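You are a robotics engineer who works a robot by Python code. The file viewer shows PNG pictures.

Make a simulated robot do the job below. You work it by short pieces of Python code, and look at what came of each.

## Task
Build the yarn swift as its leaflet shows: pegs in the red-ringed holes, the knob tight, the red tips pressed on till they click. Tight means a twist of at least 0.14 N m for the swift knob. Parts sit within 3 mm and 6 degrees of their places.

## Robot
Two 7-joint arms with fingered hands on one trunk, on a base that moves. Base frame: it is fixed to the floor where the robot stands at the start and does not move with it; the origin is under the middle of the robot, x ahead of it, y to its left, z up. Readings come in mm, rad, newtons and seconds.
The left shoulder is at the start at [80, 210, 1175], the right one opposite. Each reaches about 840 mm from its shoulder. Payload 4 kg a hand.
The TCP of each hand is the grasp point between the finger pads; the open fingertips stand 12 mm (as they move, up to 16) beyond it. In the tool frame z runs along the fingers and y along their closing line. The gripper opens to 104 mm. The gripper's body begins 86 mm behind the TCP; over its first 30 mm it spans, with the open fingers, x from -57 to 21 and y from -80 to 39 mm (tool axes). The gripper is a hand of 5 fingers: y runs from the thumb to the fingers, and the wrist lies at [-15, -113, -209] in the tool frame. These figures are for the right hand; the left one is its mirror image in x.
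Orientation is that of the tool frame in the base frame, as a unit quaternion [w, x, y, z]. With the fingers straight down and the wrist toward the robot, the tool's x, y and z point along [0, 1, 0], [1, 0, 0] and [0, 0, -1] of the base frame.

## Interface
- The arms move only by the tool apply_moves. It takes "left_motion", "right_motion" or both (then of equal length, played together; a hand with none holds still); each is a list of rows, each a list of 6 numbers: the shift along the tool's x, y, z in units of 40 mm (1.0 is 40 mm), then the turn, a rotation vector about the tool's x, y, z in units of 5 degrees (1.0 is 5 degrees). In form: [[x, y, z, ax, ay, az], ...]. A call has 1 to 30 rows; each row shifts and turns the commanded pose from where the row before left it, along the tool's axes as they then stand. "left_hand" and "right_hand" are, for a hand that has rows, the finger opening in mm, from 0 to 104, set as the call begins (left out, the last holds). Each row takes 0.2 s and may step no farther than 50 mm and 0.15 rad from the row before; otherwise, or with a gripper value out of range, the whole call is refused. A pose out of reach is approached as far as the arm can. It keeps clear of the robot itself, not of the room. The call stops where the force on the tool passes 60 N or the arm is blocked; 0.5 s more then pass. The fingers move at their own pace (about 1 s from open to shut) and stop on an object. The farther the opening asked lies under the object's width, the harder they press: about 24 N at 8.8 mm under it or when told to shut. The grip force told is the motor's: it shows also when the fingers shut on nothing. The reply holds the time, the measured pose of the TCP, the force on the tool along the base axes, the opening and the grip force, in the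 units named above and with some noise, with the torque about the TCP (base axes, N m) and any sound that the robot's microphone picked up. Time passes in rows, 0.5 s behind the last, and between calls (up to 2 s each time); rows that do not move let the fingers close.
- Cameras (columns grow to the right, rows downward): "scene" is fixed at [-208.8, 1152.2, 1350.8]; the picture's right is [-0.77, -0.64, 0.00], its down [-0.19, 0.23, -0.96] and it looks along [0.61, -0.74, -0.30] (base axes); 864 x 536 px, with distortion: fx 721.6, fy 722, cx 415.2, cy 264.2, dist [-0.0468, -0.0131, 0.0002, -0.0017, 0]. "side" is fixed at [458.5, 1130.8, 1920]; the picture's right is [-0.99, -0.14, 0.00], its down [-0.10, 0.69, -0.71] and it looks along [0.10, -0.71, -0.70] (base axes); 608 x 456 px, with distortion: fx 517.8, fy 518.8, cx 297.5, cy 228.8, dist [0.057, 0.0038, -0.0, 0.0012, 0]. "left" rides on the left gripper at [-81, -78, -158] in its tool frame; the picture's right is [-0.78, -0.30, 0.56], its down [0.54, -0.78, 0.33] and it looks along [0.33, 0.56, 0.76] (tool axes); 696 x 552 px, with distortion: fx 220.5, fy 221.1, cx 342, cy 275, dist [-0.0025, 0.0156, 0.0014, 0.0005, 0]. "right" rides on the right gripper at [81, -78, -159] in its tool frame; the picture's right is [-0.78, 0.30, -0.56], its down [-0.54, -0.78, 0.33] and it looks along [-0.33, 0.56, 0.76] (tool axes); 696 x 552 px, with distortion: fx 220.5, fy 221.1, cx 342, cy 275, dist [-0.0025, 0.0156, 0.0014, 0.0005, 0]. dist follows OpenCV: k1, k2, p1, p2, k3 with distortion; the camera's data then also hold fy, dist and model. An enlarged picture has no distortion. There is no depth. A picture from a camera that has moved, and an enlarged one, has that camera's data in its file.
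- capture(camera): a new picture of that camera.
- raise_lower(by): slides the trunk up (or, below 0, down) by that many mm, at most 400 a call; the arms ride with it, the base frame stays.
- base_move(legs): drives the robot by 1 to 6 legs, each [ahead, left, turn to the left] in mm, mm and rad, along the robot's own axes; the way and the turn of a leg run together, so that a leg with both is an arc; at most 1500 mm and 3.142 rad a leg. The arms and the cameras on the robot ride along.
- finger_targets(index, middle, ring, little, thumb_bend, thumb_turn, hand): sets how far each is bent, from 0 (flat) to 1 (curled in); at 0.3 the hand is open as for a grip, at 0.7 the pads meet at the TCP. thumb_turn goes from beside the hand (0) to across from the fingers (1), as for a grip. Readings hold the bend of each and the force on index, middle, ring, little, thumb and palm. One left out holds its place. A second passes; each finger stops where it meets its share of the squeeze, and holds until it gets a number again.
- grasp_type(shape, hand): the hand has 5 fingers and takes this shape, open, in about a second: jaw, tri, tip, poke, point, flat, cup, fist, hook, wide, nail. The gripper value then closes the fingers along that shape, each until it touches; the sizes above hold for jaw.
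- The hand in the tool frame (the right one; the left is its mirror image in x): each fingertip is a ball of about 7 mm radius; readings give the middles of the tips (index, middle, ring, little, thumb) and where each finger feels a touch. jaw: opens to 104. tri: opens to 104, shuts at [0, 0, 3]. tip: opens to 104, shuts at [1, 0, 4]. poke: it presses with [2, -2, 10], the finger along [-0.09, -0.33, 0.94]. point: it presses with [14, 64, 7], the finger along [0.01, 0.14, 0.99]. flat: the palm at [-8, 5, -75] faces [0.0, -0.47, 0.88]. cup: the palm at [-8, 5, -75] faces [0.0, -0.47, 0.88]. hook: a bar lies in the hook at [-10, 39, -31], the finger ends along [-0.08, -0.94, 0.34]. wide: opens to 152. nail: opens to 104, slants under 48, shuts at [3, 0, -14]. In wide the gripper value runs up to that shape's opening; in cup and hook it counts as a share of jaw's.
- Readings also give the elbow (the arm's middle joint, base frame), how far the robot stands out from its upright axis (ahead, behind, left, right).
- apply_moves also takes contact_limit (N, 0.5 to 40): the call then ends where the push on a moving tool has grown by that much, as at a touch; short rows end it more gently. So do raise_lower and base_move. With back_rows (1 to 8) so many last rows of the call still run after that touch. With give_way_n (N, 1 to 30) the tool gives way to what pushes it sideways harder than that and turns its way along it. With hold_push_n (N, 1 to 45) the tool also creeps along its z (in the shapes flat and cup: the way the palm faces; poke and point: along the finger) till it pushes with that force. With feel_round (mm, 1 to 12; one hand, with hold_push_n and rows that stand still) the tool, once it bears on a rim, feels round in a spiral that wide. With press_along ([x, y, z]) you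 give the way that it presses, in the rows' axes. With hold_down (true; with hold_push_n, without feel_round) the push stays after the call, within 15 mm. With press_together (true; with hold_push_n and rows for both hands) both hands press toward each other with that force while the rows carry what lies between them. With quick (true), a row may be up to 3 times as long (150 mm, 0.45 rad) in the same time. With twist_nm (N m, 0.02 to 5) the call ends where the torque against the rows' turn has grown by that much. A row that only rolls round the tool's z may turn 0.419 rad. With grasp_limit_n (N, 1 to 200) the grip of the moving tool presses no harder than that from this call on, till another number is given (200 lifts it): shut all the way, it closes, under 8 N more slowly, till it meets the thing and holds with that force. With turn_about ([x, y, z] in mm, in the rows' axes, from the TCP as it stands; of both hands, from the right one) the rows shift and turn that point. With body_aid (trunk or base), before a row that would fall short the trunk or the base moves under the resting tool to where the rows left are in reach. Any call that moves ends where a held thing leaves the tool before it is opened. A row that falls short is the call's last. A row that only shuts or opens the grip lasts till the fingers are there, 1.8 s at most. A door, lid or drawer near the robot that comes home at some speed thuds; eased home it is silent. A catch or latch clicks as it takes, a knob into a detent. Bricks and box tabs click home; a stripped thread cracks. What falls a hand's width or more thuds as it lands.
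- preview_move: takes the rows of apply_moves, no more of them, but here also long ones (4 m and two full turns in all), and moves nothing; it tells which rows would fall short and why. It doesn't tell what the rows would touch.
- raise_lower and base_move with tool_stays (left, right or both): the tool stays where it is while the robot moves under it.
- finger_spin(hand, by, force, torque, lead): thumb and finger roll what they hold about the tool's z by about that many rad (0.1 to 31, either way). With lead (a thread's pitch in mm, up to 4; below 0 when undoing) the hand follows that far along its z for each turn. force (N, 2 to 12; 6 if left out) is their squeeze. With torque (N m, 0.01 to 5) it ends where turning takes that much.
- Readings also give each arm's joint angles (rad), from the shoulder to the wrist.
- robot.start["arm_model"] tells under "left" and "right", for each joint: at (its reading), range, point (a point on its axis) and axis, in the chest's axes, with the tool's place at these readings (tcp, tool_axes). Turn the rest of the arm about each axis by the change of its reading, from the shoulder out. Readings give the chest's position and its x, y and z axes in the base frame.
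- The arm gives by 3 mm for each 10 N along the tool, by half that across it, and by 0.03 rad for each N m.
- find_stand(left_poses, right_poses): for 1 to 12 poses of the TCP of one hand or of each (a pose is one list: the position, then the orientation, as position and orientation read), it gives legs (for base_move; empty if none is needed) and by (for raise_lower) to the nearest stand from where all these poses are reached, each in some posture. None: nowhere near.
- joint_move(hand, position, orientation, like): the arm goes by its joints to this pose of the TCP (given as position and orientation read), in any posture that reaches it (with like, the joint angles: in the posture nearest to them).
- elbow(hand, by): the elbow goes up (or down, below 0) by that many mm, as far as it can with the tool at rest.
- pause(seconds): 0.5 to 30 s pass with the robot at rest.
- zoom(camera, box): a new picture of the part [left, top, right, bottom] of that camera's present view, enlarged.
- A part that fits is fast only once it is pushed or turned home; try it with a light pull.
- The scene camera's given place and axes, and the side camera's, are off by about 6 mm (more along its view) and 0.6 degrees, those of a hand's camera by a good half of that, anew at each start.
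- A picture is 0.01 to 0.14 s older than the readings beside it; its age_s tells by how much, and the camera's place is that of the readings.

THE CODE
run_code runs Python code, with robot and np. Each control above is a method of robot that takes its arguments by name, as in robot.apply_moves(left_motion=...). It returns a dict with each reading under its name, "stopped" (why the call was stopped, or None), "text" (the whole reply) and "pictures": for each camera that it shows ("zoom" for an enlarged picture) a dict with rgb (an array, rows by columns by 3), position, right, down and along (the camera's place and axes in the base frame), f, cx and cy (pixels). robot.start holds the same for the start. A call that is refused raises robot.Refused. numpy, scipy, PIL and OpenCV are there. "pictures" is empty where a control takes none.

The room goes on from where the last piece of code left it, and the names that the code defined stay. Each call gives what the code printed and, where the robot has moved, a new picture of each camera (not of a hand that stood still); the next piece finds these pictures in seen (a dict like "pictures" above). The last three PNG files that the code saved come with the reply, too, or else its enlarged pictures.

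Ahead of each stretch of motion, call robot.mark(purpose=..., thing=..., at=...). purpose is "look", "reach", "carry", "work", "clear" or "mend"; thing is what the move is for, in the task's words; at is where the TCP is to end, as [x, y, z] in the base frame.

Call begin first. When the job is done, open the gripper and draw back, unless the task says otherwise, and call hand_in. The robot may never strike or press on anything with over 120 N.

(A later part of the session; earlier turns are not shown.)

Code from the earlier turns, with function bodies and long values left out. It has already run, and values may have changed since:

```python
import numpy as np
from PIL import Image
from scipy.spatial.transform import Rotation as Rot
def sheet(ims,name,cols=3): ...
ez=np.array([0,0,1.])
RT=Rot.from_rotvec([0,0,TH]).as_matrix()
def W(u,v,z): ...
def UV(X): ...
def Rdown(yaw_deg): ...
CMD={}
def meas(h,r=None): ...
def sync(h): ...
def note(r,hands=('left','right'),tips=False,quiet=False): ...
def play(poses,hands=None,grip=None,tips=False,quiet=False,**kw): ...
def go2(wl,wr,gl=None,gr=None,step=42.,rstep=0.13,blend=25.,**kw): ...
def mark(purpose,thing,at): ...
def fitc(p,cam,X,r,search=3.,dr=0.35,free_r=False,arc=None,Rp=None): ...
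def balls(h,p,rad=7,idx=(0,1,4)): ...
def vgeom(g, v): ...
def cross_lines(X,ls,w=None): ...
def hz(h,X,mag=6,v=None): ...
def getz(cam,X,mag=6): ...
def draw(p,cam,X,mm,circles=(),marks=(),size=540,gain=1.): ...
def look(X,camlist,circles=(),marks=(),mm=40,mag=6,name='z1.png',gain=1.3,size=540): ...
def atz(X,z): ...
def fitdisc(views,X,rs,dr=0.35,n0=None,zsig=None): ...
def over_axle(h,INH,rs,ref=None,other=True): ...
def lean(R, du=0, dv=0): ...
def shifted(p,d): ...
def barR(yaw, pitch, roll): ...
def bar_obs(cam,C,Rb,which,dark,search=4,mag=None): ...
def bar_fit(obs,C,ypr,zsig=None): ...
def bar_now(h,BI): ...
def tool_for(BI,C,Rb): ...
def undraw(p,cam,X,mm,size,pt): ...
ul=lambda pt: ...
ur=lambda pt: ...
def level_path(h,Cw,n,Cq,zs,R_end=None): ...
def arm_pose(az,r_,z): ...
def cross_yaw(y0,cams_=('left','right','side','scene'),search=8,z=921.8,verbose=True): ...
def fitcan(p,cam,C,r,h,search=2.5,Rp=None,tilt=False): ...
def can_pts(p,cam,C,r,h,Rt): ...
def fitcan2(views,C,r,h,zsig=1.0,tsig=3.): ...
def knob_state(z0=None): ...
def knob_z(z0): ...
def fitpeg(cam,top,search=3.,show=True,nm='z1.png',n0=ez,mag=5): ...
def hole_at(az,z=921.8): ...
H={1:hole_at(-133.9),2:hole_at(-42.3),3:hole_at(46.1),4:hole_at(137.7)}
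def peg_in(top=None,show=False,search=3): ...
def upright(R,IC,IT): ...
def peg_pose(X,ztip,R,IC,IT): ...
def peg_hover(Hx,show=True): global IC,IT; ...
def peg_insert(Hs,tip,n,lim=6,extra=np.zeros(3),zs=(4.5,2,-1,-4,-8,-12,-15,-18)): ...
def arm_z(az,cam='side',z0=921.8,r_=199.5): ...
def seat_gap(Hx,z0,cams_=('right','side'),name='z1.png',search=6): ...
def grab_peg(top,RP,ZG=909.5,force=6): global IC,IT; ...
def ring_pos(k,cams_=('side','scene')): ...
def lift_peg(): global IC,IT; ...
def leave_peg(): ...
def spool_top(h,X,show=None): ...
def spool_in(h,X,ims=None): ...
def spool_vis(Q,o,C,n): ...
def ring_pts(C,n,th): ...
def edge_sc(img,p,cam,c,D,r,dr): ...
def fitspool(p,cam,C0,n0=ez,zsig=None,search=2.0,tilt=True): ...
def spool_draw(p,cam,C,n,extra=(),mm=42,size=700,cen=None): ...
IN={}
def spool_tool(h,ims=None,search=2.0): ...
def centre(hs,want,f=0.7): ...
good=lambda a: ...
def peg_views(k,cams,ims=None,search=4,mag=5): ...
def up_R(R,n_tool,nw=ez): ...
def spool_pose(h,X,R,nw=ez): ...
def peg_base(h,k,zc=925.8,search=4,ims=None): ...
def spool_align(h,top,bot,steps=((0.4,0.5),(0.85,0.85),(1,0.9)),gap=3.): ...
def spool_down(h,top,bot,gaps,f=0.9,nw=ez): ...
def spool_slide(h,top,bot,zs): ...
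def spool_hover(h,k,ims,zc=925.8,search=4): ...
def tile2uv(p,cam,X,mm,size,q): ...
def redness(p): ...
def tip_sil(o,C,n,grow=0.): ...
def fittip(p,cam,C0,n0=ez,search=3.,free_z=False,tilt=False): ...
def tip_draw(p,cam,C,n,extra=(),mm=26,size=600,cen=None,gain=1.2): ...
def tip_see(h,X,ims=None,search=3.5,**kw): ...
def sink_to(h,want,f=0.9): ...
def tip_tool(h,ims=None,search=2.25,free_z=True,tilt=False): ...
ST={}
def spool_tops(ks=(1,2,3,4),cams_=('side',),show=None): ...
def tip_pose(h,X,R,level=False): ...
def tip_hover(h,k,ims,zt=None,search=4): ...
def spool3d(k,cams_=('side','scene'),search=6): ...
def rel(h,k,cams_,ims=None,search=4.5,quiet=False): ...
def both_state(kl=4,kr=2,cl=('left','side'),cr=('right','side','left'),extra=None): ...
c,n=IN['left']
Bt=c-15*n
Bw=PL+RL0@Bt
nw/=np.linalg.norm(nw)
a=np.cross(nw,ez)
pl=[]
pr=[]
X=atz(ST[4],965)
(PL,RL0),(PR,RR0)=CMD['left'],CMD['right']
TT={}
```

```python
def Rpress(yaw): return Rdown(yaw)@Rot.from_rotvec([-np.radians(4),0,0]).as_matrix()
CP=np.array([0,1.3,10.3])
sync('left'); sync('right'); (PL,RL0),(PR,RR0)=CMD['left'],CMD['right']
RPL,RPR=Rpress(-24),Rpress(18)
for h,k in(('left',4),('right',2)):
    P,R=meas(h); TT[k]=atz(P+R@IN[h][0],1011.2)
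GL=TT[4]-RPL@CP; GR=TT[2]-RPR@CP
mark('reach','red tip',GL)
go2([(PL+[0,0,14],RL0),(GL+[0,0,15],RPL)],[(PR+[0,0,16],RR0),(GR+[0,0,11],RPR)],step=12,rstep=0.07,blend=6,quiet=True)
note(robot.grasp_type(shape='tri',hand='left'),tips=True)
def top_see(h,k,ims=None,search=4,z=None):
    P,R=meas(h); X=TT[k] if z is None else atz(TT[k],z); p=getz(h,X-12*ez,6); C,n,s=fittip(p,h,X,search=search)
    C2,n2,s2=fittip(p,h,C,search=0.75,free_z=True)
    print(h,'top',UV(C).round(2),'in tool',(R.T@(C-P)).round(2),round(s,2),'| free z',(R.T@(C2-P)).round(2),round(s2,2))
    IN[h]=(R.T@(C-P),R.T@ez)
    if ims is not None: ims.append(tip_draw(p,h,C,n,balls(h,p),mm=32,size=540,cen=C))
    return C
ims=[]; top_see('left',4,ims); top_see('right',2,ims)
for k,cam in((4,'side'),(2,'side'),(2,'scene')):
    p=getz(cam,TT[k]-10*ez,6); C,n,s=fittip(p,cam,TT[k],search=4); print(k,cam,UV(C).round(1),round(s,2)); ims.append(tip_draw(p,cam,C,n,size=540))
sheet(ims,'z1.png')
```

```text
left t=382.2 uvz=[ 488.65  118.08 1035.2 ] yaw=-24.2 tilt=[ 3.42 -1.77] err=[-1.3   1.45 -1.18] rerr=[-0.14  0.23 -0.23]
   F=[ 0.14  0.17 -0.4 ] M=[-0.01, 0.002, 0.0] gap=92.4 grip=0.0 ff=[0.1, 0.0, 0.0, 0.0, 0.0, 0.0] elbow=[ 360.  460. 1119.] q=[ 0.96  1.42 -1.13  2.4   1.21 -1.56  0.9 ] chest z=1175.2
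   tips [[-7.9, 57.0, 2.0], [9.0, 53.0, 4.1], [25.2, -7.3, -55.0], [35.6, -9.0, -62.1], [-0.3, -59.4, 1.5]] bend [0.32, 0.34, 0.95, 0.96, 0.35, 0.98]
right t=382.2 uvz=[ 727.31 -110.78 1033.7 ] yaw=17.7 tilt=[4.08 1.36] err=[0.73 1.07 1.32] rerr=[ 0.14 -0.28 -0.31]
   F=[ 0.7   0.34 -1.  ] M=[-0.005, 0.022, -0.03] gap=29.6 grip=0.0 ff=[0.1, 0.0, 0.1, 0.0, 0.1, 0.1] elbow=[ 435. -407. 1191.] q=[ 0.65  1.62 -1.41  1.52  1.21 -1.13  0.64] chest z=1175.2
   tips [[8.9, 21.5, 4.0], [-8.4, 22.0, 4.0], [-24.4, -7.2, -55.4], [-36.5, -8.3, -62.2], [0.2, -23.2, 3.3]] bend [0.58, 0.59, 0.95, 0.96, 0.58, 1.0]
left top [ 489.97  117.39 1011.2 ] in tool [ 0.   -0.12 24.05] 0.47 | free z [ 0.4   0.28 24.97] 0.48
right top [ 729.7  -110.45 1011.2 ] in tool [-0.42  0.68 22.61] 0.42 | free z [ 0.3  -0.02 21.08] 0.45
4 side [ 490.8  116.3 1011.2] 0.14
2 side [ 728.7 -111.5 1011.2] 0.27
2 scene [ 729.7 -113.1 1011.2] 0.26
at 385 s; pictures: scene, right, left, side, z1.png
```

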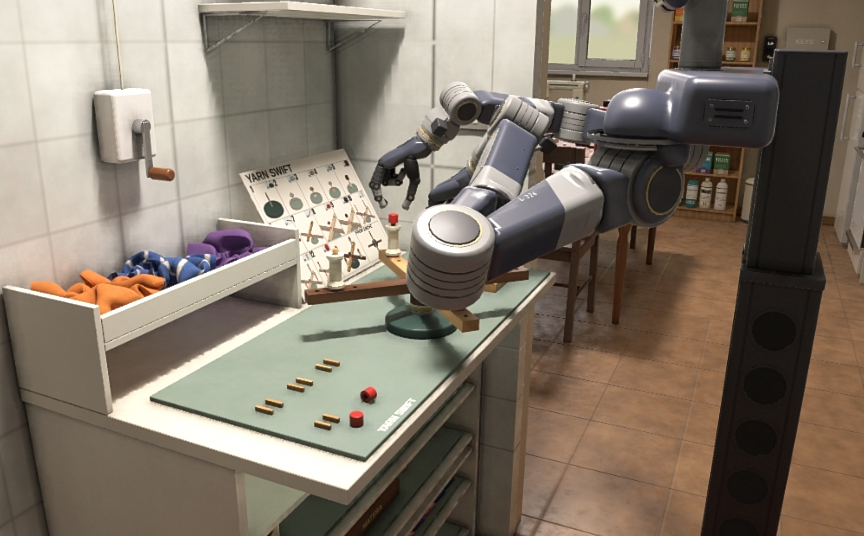

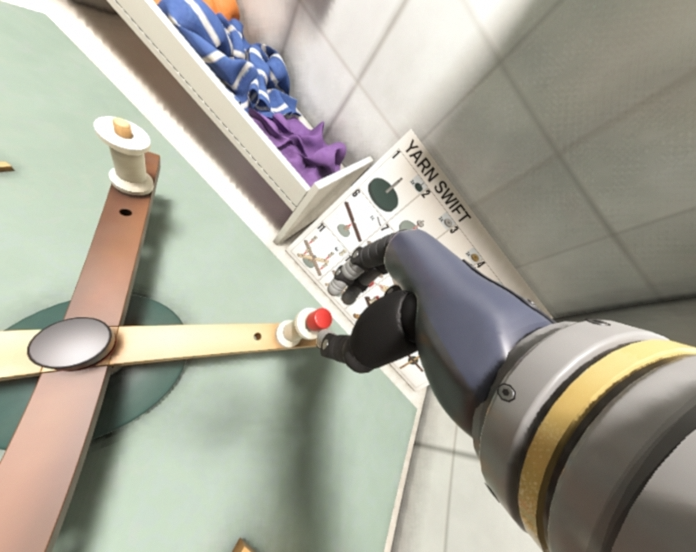

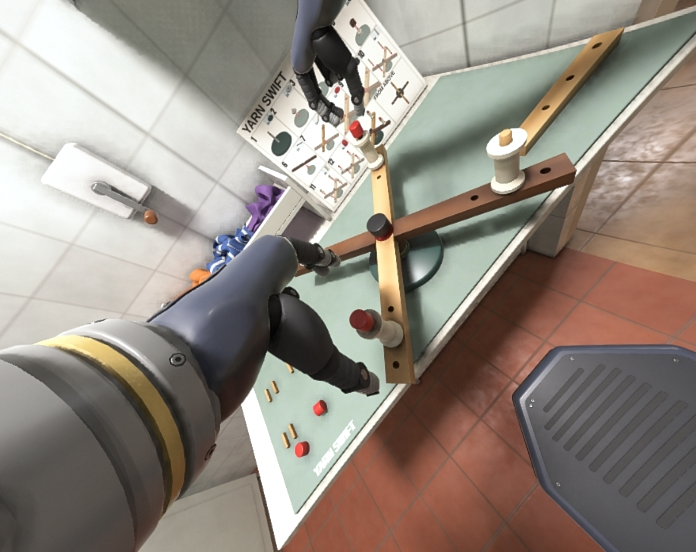

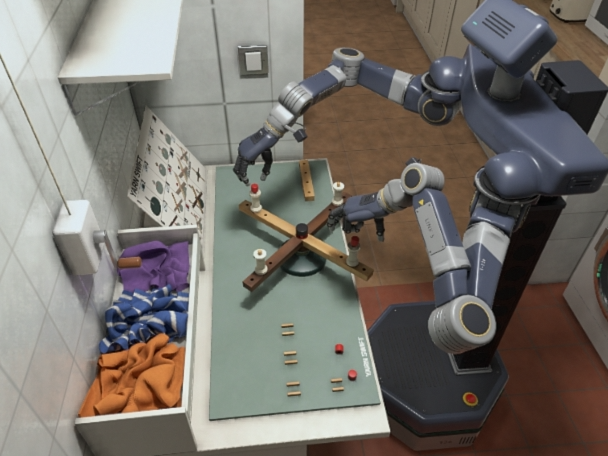

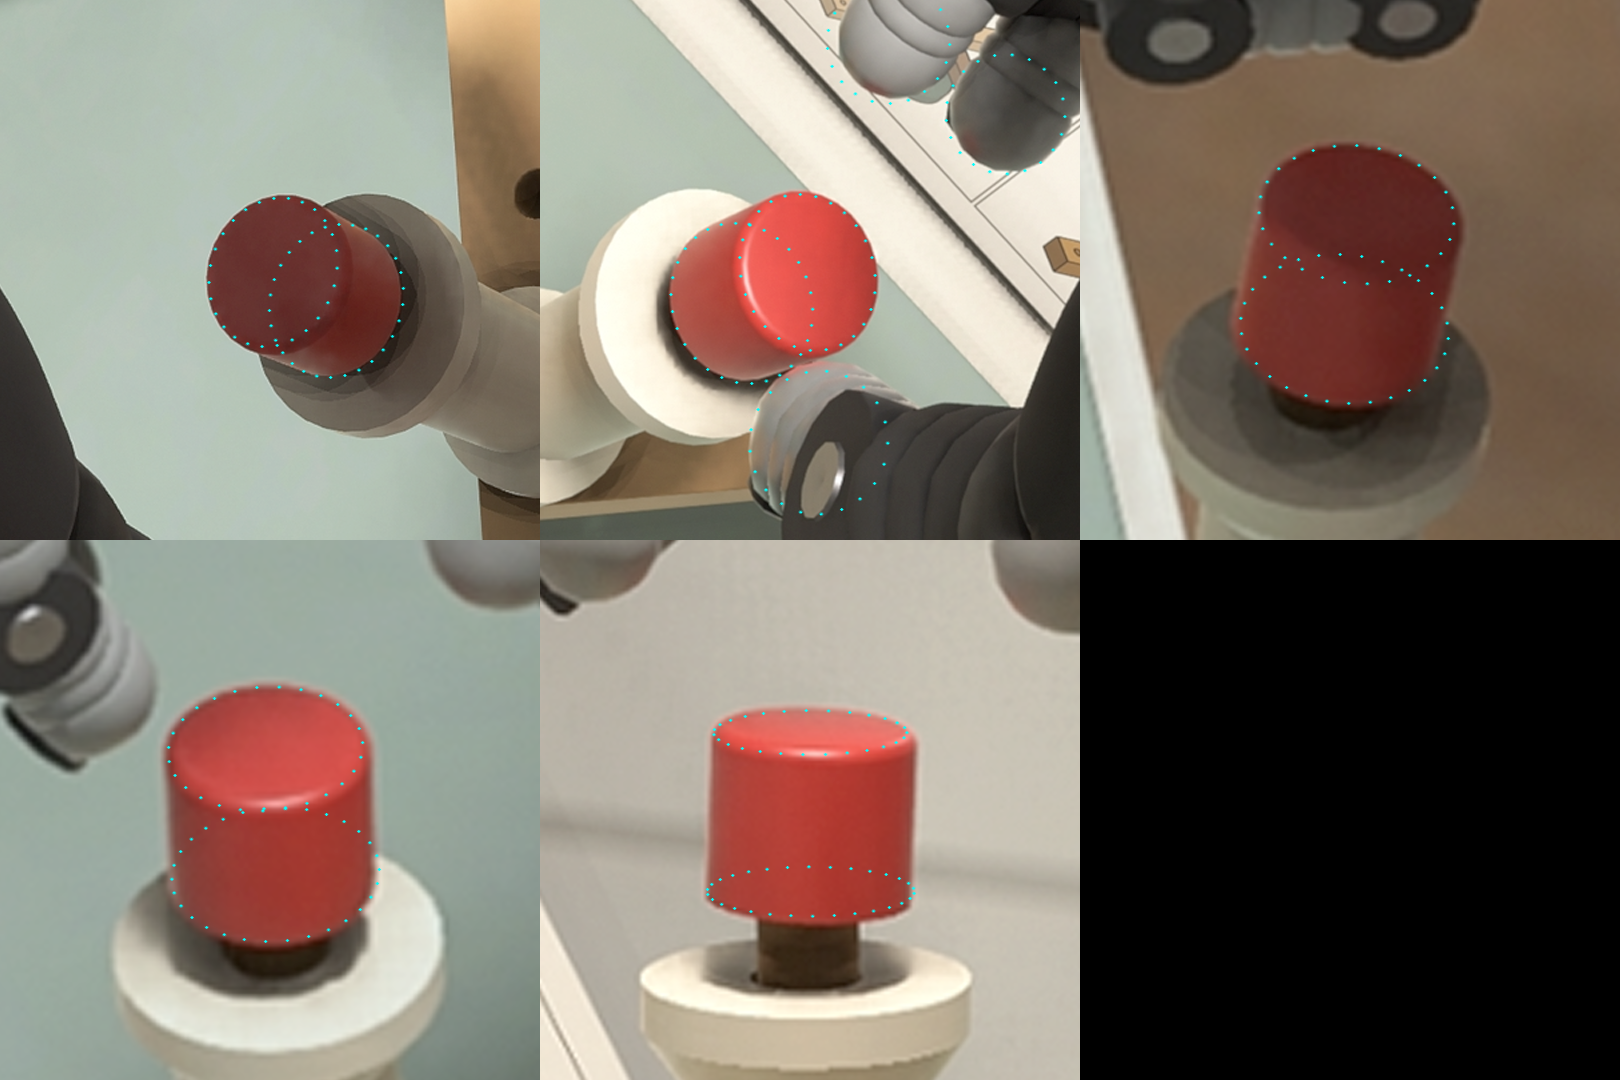

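```python
sync('left'); sync('right'); (PL,RL0),(PR,RR0)=CMD['left'],CMD['right']
gl,gr=14.2,11.5
mark('reach','red tip',PL-[0,0,gl])
fs=(0.1,0.3,0.5,0.7,0.85,0.95,1)
r=play({'left':[(PL-[0,0,(gl-5)*f],RL0) for f in fs],'right':[(PR-[0,0,(gr-5)*f],RR0) for f in fs]},grip={'left':0,'right':0},grasp_limit_n=24,tips=True)
def press_view(kl,kr,cams_,name='z1.png'):
    ims=[]
    for k,cam in cams_:
        X=TT[k]-6*ez; ims.append(draw(getz(cam,X,6),cam,X,30,size=540,gain=1.35))
    sheet(ims,name)
CV=((4,'left'),(4,'side'),(2,'right'),(2,'side'),(2,'scene'),(2,'left'))
if r['left_finger_gap']<3 and r['right_finger_gap']<3:
    sync('left'); sync('right'); (PL,RL0),(PR,RR0)=CMD['left'],CMD['right']
    zs=(2,4,5.5,7,8,8,8)
    r=play({'left':[(PL-[0,0,z],RL0) for z in zs],'right':[(PR-[0,0,z],RR0) for z in zs]},contact_limit=5,tips=True)
press_view(4,2,CV)
```

```text
* left joints allow a turn about the tool's z of : [3.84, -1.571]
  * right joints allow a turn about the tool's z of : [2.269, -1.92]
left t=391.1 uvz=[ 489.43  117.89 1025.6 ] yaw=-24.2 tilt=[ 3.42 -1.77] err=[ 0.78 -0.19 -0.4 ] rerr=[0. 0. 0.]
   F=[-1.12  0.07 -0.7 ] M=[0.0, 0.0, -0.01] gap=0.2 grip=24.7 ff=[0.1, 0.1, 0.0, 0.0, 0.0, 0.1] elbow=[ 358.  459. 1113.] q=[ 0.97  1.39 -1.17  2.4   1.16 -1.54  0.89] chest z=1175.2
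   tips [[-9.9, 1.0, 3.5], [9.1, -0.7, 2.1], [24.2, -3.6, -65.1], [37.4, -5.6, -70.9], [-1.1, -0.3, 0.6]] bend [0.71, 0.72, 1.0, 1.0, 0.74, 1.0]
right t=391.1 uvz=[ 727.41 -112.04 1028.1 ] yaw=17.7 tilt=[4.08 1.36] err=[ 0.1  -1.26  0.9 ] rerr=[0. 0. 0.]
   F=[-0.32  0.39 -0.8 ] M=[0.005, 0.019, -0.01] gap=0.3 grip=23.8 ff=[0.0, 0.0, 0.0, 0.1, 0.0, 0.1] elbow=[ 435. -410. 1186.] q=[ 0.65  1.61 -1.42  1.53  1.19 -1.12  0.64] chest z=1175.2
   tips [[9.2, 2.5, 4.0], [-10.5, 0.6, 2.0], [-24.8, -4.5, -64.3], [-37.2, -6.2, -69.7], [0.0, 0.2, 0.9]] bend [0.71, 0.72, 1.0, 1.0, 0.74, 1.0]
STOPPED: stopped in row 6 (left hand): the force on the tool changed by as much as was asked; the commanded pose now lies on the row's line, as far along as the tool got
  * left joints allow a turn about the tool's z of : [4.014, -1.745]
  * right joints allow a turn about the tool's z of : [2.269, -1.92]
  * stopped in row 6 (left hand) : the force on the tool changed by as much as was asked; the commanded pose now lies on the row's line, as far along as the tool got
left t=392.8 uvz=[ 489.7   117.31 1021.5 ] yaw=-24.1 tilt=[ 3.67 -2.03] err=[ 0.27 -0.58  3.9 ] rerr=[-0.26 -0.25  0.08]
   F=[-0.9   0.94  2.4 ] M=[0.024, 0.015, -0.03] gap=0.2 grip=24.1 ff=[0.0, 0.0, 0.0, 0.0, 0.0, 0.1] elbow=[ 356.  462. 1110.] q=[ 0.98  1.37 -1.2   2.41  1.13 -1.53  0.89] chest z=1175.1
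   tips [[-9.9, 1.0, 3.5], [9.1, -0.7, 2.1], [24.2, -3.6, -65.1], [37.4, -5.6, -70.9], [-1.1, -0.3, 0.6]] bend [0.71, 0.72, 1.0, 1.0, 0.74, 1.0]
right t=392.8 uvz=[ 726.   -111.08 1022.5 ] yaw=17.7 tilt=[4.08 1.36] err=[-1.41  0.96  2.4 ] rerr=[0. 0. 0.]
   F=[-0.63  0.36  1.7 ] M=[0.01, -0.002, 0.02] gap=0.3 grip=24.1 ff=[0.0, 0.0, 0.0, 0.0, 0.0, 0.1] elbow=[ 436. -408. 1178.] q=[ 0.65  1.6  -1.43  1.54  1.18 -1.12  0.65] chest z=1175.1
   tips [[6.7, 2.8, 3.8], [-10.5, 0.6, 2.0], [-24.8, -4.5, -64.3], [-37.2, -6.2, -69.7], [-0.9, 0.3, 1.5]] bend [0.7, 0.72, 1.0, 1.0, 0.74, 1.0]
at 393 s; pictures: scene, right, left, side, z1.png
```

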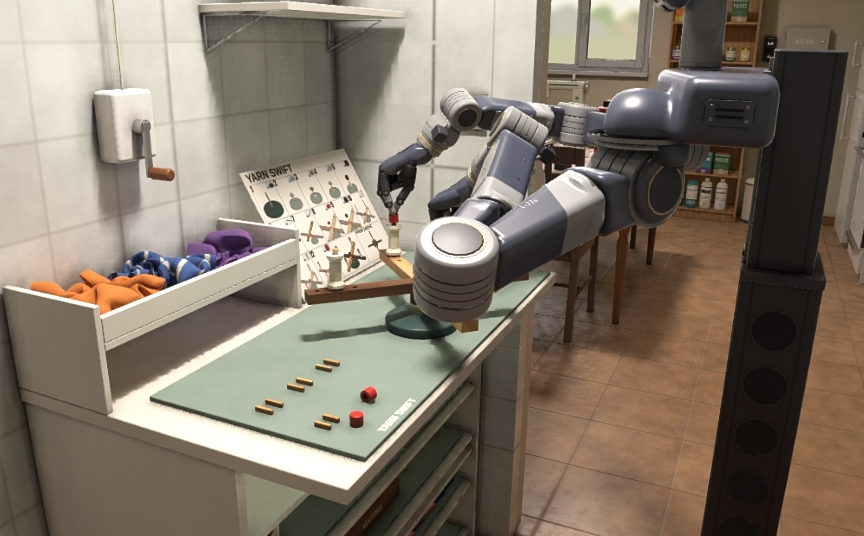

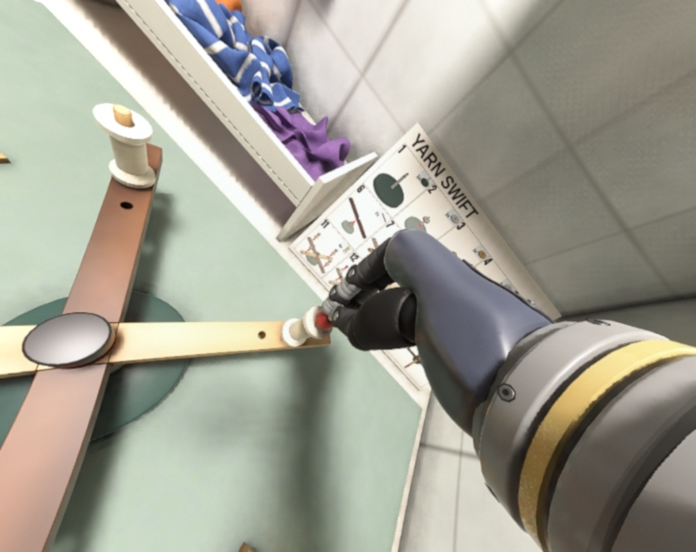

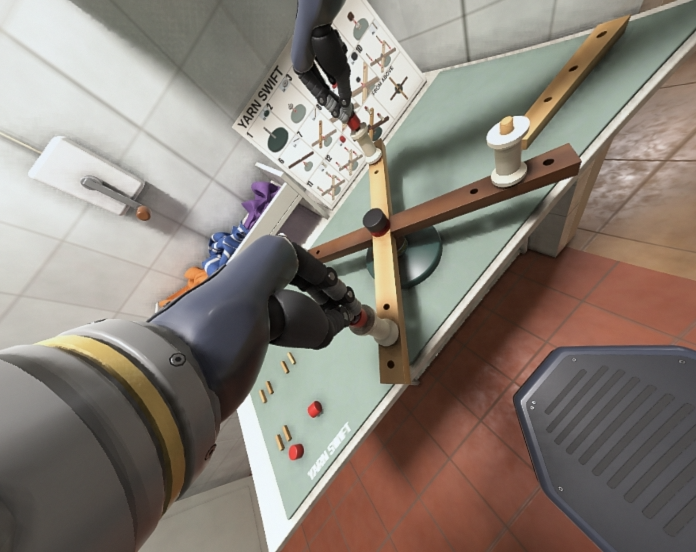

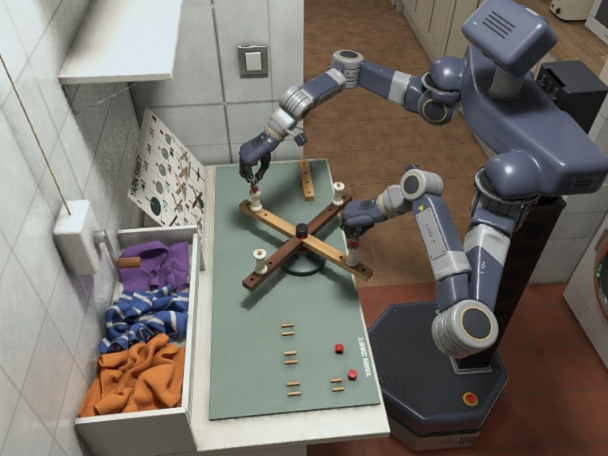

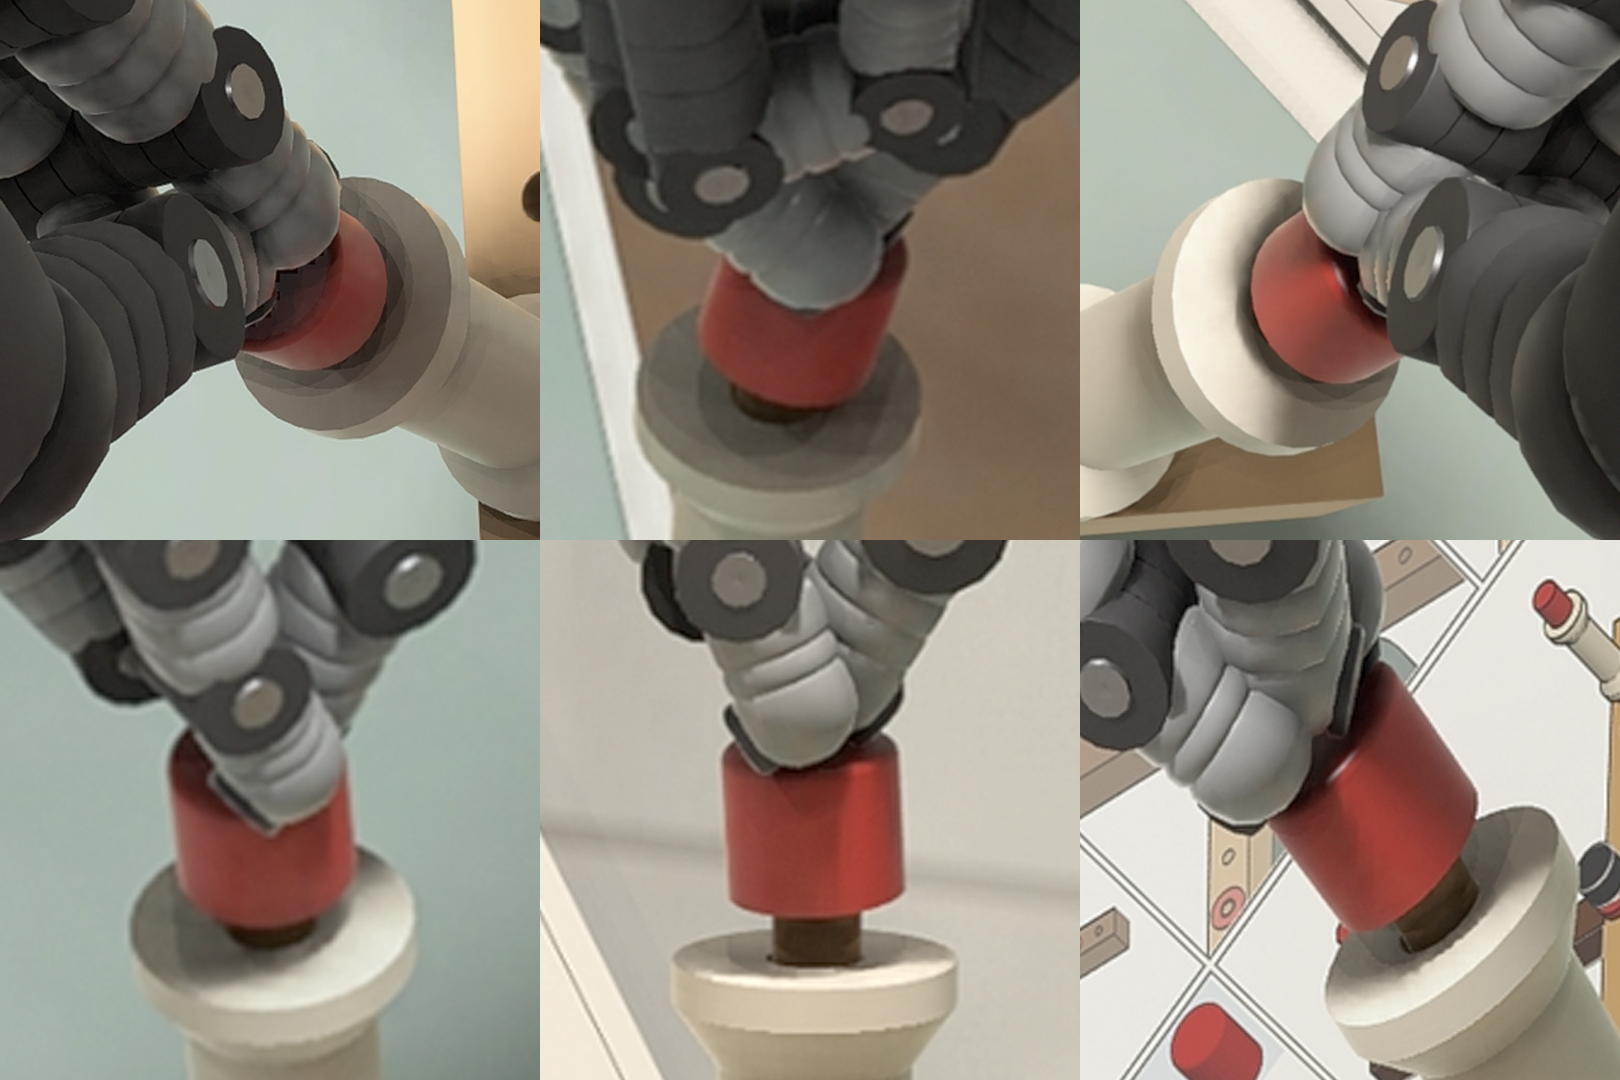

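```python
sync('left'); sync('right'); (PL,RL0),(PR,RR0)=CMD['left'],CMD['right']
mark('mend','red tip',PL+[0,0,6])
play({'left':[(PL+[0,0,z],RL0) for z in(3,6)],'right':[(PR+[0,0,z],RR0) for z in(3,6)]},quiet=True)
r=play({'left':[CMD['left']],'right':[CMD['right']]},grip={'left':1.5,'right':1.5},tips=True)
def tip_multi(k,cams_,ims=None,n0=ez):
    """tilt of a tip on its peg from several views (own offset for each view)"""
    ps={cam:getz(cam,TT[k]-12*ez,6) for cam in cams_}; out={}
    for cam,p in ps.items():
        C,n,s=fittip(p,cam,TT[k],n0,search=3.5,tilt=True); A,s2,_=fitc(p,cam,atz(TT[k],ST[k][2]),[16],search=4)
        print(k,cam,'top',UV(C).round(1),'tilt',np.degrees(UV(n)[:2]).round(1),'spool',UV(A)[:2].round(1),round(s,2),round(s2,1)); out[cam]=(C,n,A)
        if ims is not None: ims.append(tip_draw(p,cam,C,n,[(A,16)],mm=30,size=540,gain=1.35))
    return out
ims=[]; ST[4]=atz(ST[4],987.3); ST[2]=atz(ST[2],986.8)
o4=tip_multi(4,('left','side'),ims); o2=tip_multi(2,('right','side','scene','left'),ims); sheet(ims,'z1.png')
```

```text
* left_mean force : [-0.05, -0.06, -0.08]
  * right_mean force : [0.02, -0.02, 0.07]
  * left joints allow a turn about the tool's z of : [3.665, -1.396]
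  * right joints allow a turn about the tool's z of : [2.269, -1.92]
left t=398.7 uvz=[ 490.51  119.37 1026.1 ] yaw=-24.1 tilt=[ 3.67 -2.03] err=[ 0.81  2.07 -1.4 ] rerr=[0. 0. 0.]
   F=[0.34 0.12 0.6 ] M=[-0.024, -0.015, 0.01] gap=0.2 grip=24.0 ff=[0.1, 0.0, 0.0, 0.1, 0.0, 0.1] elbow=[ 354.  462. 1110.] q=[ 0.98  1.38 -1.17  2.4   1.16 -1.54  0.89] chest z=1175.2
   tips [[-6.7, 3.7, 4.1], [9.7, 0.0, 1.4], [24.9, -3.5, -65.7], [37.4, -5.6, -70.9], [-0.1, -0.5, 0.5]] bend [0.7, 0.72, 1.0, 1.0, 0.74, 1.0]
right t=398.7 uvz=[ 726.51 -111.52 1029.  ] yaw=17.7 tilt=[4.08 1.36] err=[ 0.51 -0.43  0.5 ] rerr=[0. 0. 0.]
   F=[0.41 0.   0.3 ] M=[-0.017, 0.014, -0.01] gap=0.3 grip=24.5 ff=[0.1, 0.1, 0.0, 0.0, 0.1, 0.1] elbow=[ 433. -406. 1184.] q=[ 0.65  1.61 -1.42  1.53  1.19 -1.13  0.64] chest z=1175.2
   tips [[7.9, 2.8, 3.8], [-9.0, -0.8, 2.1], [-25.5, -4.5, -66.5], [-37.5, -5.2, -71.5], [-0.2, 0.8, -0.1]] bend [0.7, 0.72, 1.0, 1.0, 0.74, 1.0]
4 left top [ 489.4  117.9 1011.2] tilt [-5.8 -0.6] spool [492.7 118.6] 0.22 2.4
4 side top [ 490.3  119.7 1011.2] tilt [-7.9  2.7] spool [493.1 117.7] 0.11 1.4
2 right top [ 729.5 -111.2 1011.2] tilt [0.2 5.8] spool [ 730.4 -112.7] 0.19 2.1
2 side top [ 728.4 -110.1 1011.2] tilt [-1.1  2.7] spool [ 728.5 -112.3] 0.2 1.5
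2 scene top [ 727.9 -109.9 1011.2] tilt [-1.7  8.5] spool [ 729.2 -113.5] 0.26 1.3
2 left top [ 727.9 -110.2 1011.2] tilt [-6.7  7.7] spool [ 730.1 -112.6] 0.3 2.2
at 399 s; pictures: scene, right, left, side, z1.png
```

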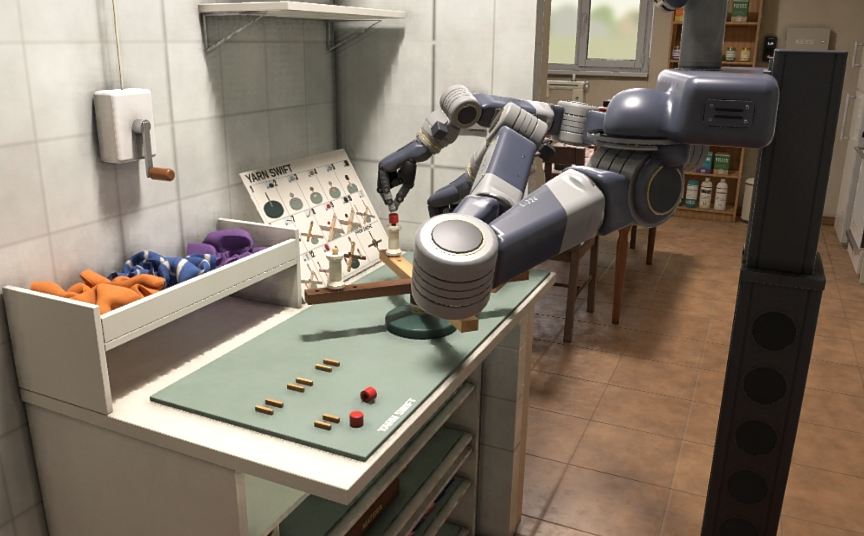

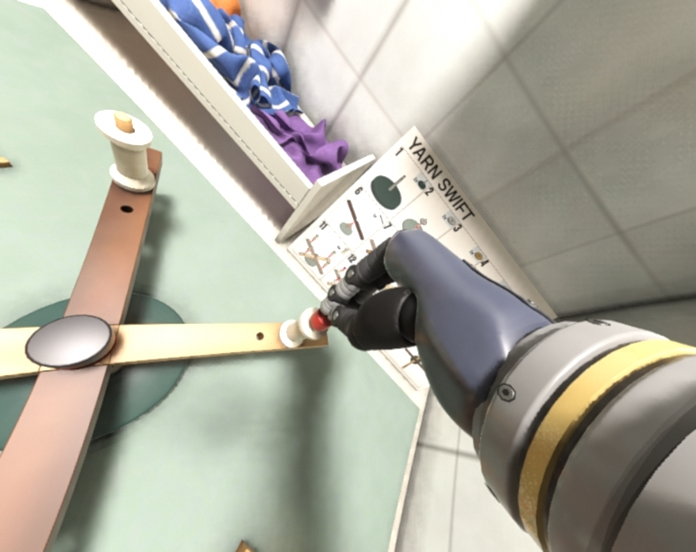

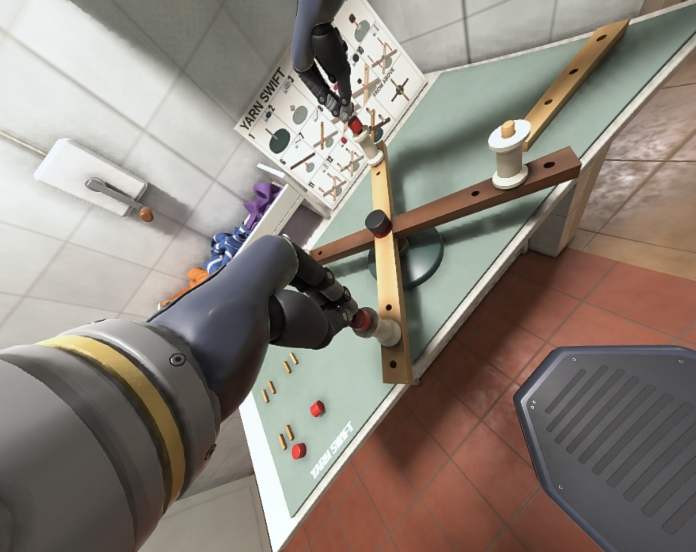

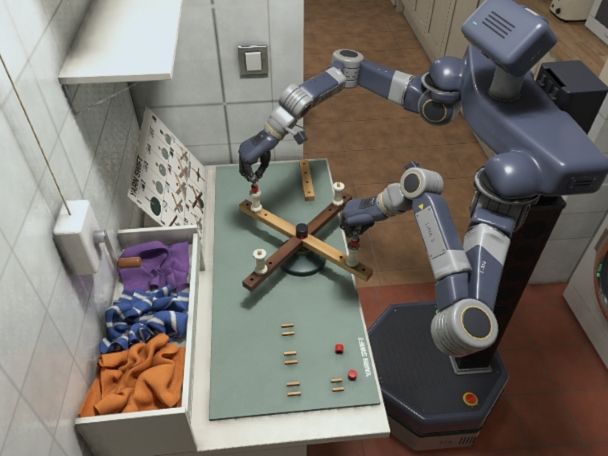

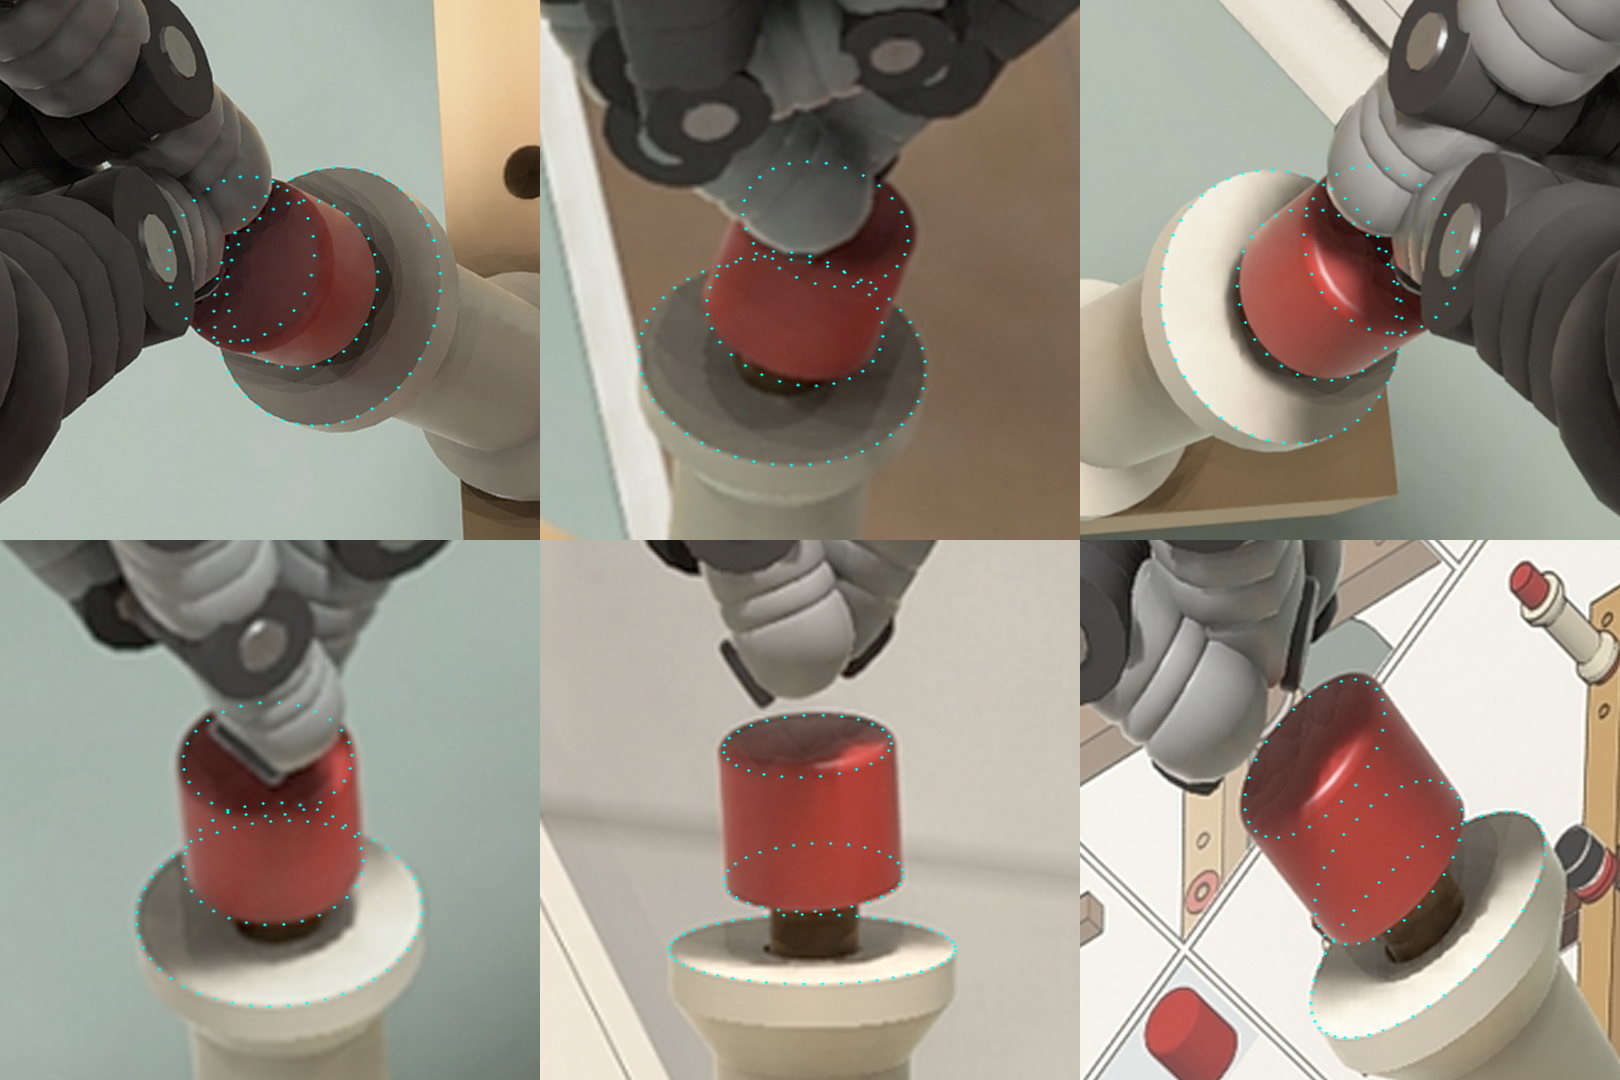

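```python
r=play({'left':[CMD['left']],'right':[CMD['right']]},grip={'left':4,'right':4},tips=True)
ims=[]
for k,h,cam in((4,'left','left'),(4,'left','side'),(2,'right','right'),(2,'right','side'),(2,'right','scene'),(2,'right','left')):
    X=TT[k]; p=getz(cam,X,6); ims.append(draw(p,cam,X,30,balls(h,p),size=540,gain=1.35))
sheet(ims,'z1.png')
```

```text
* left_mean force : [-0.17, -0.14, -0.22]
  * right_mean force : [-0.03, 0.04, 0.28]
  * left joints allow a turn about the tool's z of : [3.665, -1.396]
  * right joints allow a turn about the tool's z of : [2.269, -1.92]
left t=400.0 uvz=[ 490.51  119.37 1026.1 ] yaw=-24.1 tilt=[ 3.67 -2.03] err=[ 0.81  2.07 -1.4 ] rerr=[0. 0. 0.]
   F=[-0.07  0.12  0.3 ] M=[0.0, 0.0, 0.03] gap=4.3 grip=0.0 ff=[0.0, 0.1, 0.1, 0.0, 0.1, 0.0] elbow=[ 354.  462. 1110.] q=[ 0.98  1.38 -1.17  2.4   1.16 -1.54  0.89] chest z=1175.2
   tips [[-8.2, 9.2, 4.7], [9.0, 9.0, 4.0], [24.8, -7.7, -55.6], [36.2, -8.4, -61.9], [-0.5, -9.7, 3.7]] bend [0.68, 0.69, 0.95, 0.96, 0.68, 1.0]
right t=400.0 uvz=[ 726.51 -111.52 1029.  ] yaw=17.7 tilt=[4.08 1.36] err=[ 0.51 -0.43  0.5 ] rerr=[0. 0. 0.]
   F=[-0.51  0.02  0.1 ] M=[0.029, -0.007, -0.01] gap=3.7 grip=0.0 ff=[0.0, 0.1, 0.0, 0.0, 0.0, 0.0] elbow=[ 433. -406. 1184.] q=[ 0.65  1.61 -1.42  1.53  1.19 -1.13  0.64] chest z=1175.2
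   tips [[9.0, 9.6, 4.6], [-9.4, 8.5, 4.1], [-25.5, -6.2, -55.6], [-37.0, -6.2, -63.7], [0.1, -11.0, 3.0]] bend [0.69, 0.68, 0.96, 0.97, 0.69, 1.0]
at 400 s; pictures: scene, right, left, side, z1.png
```

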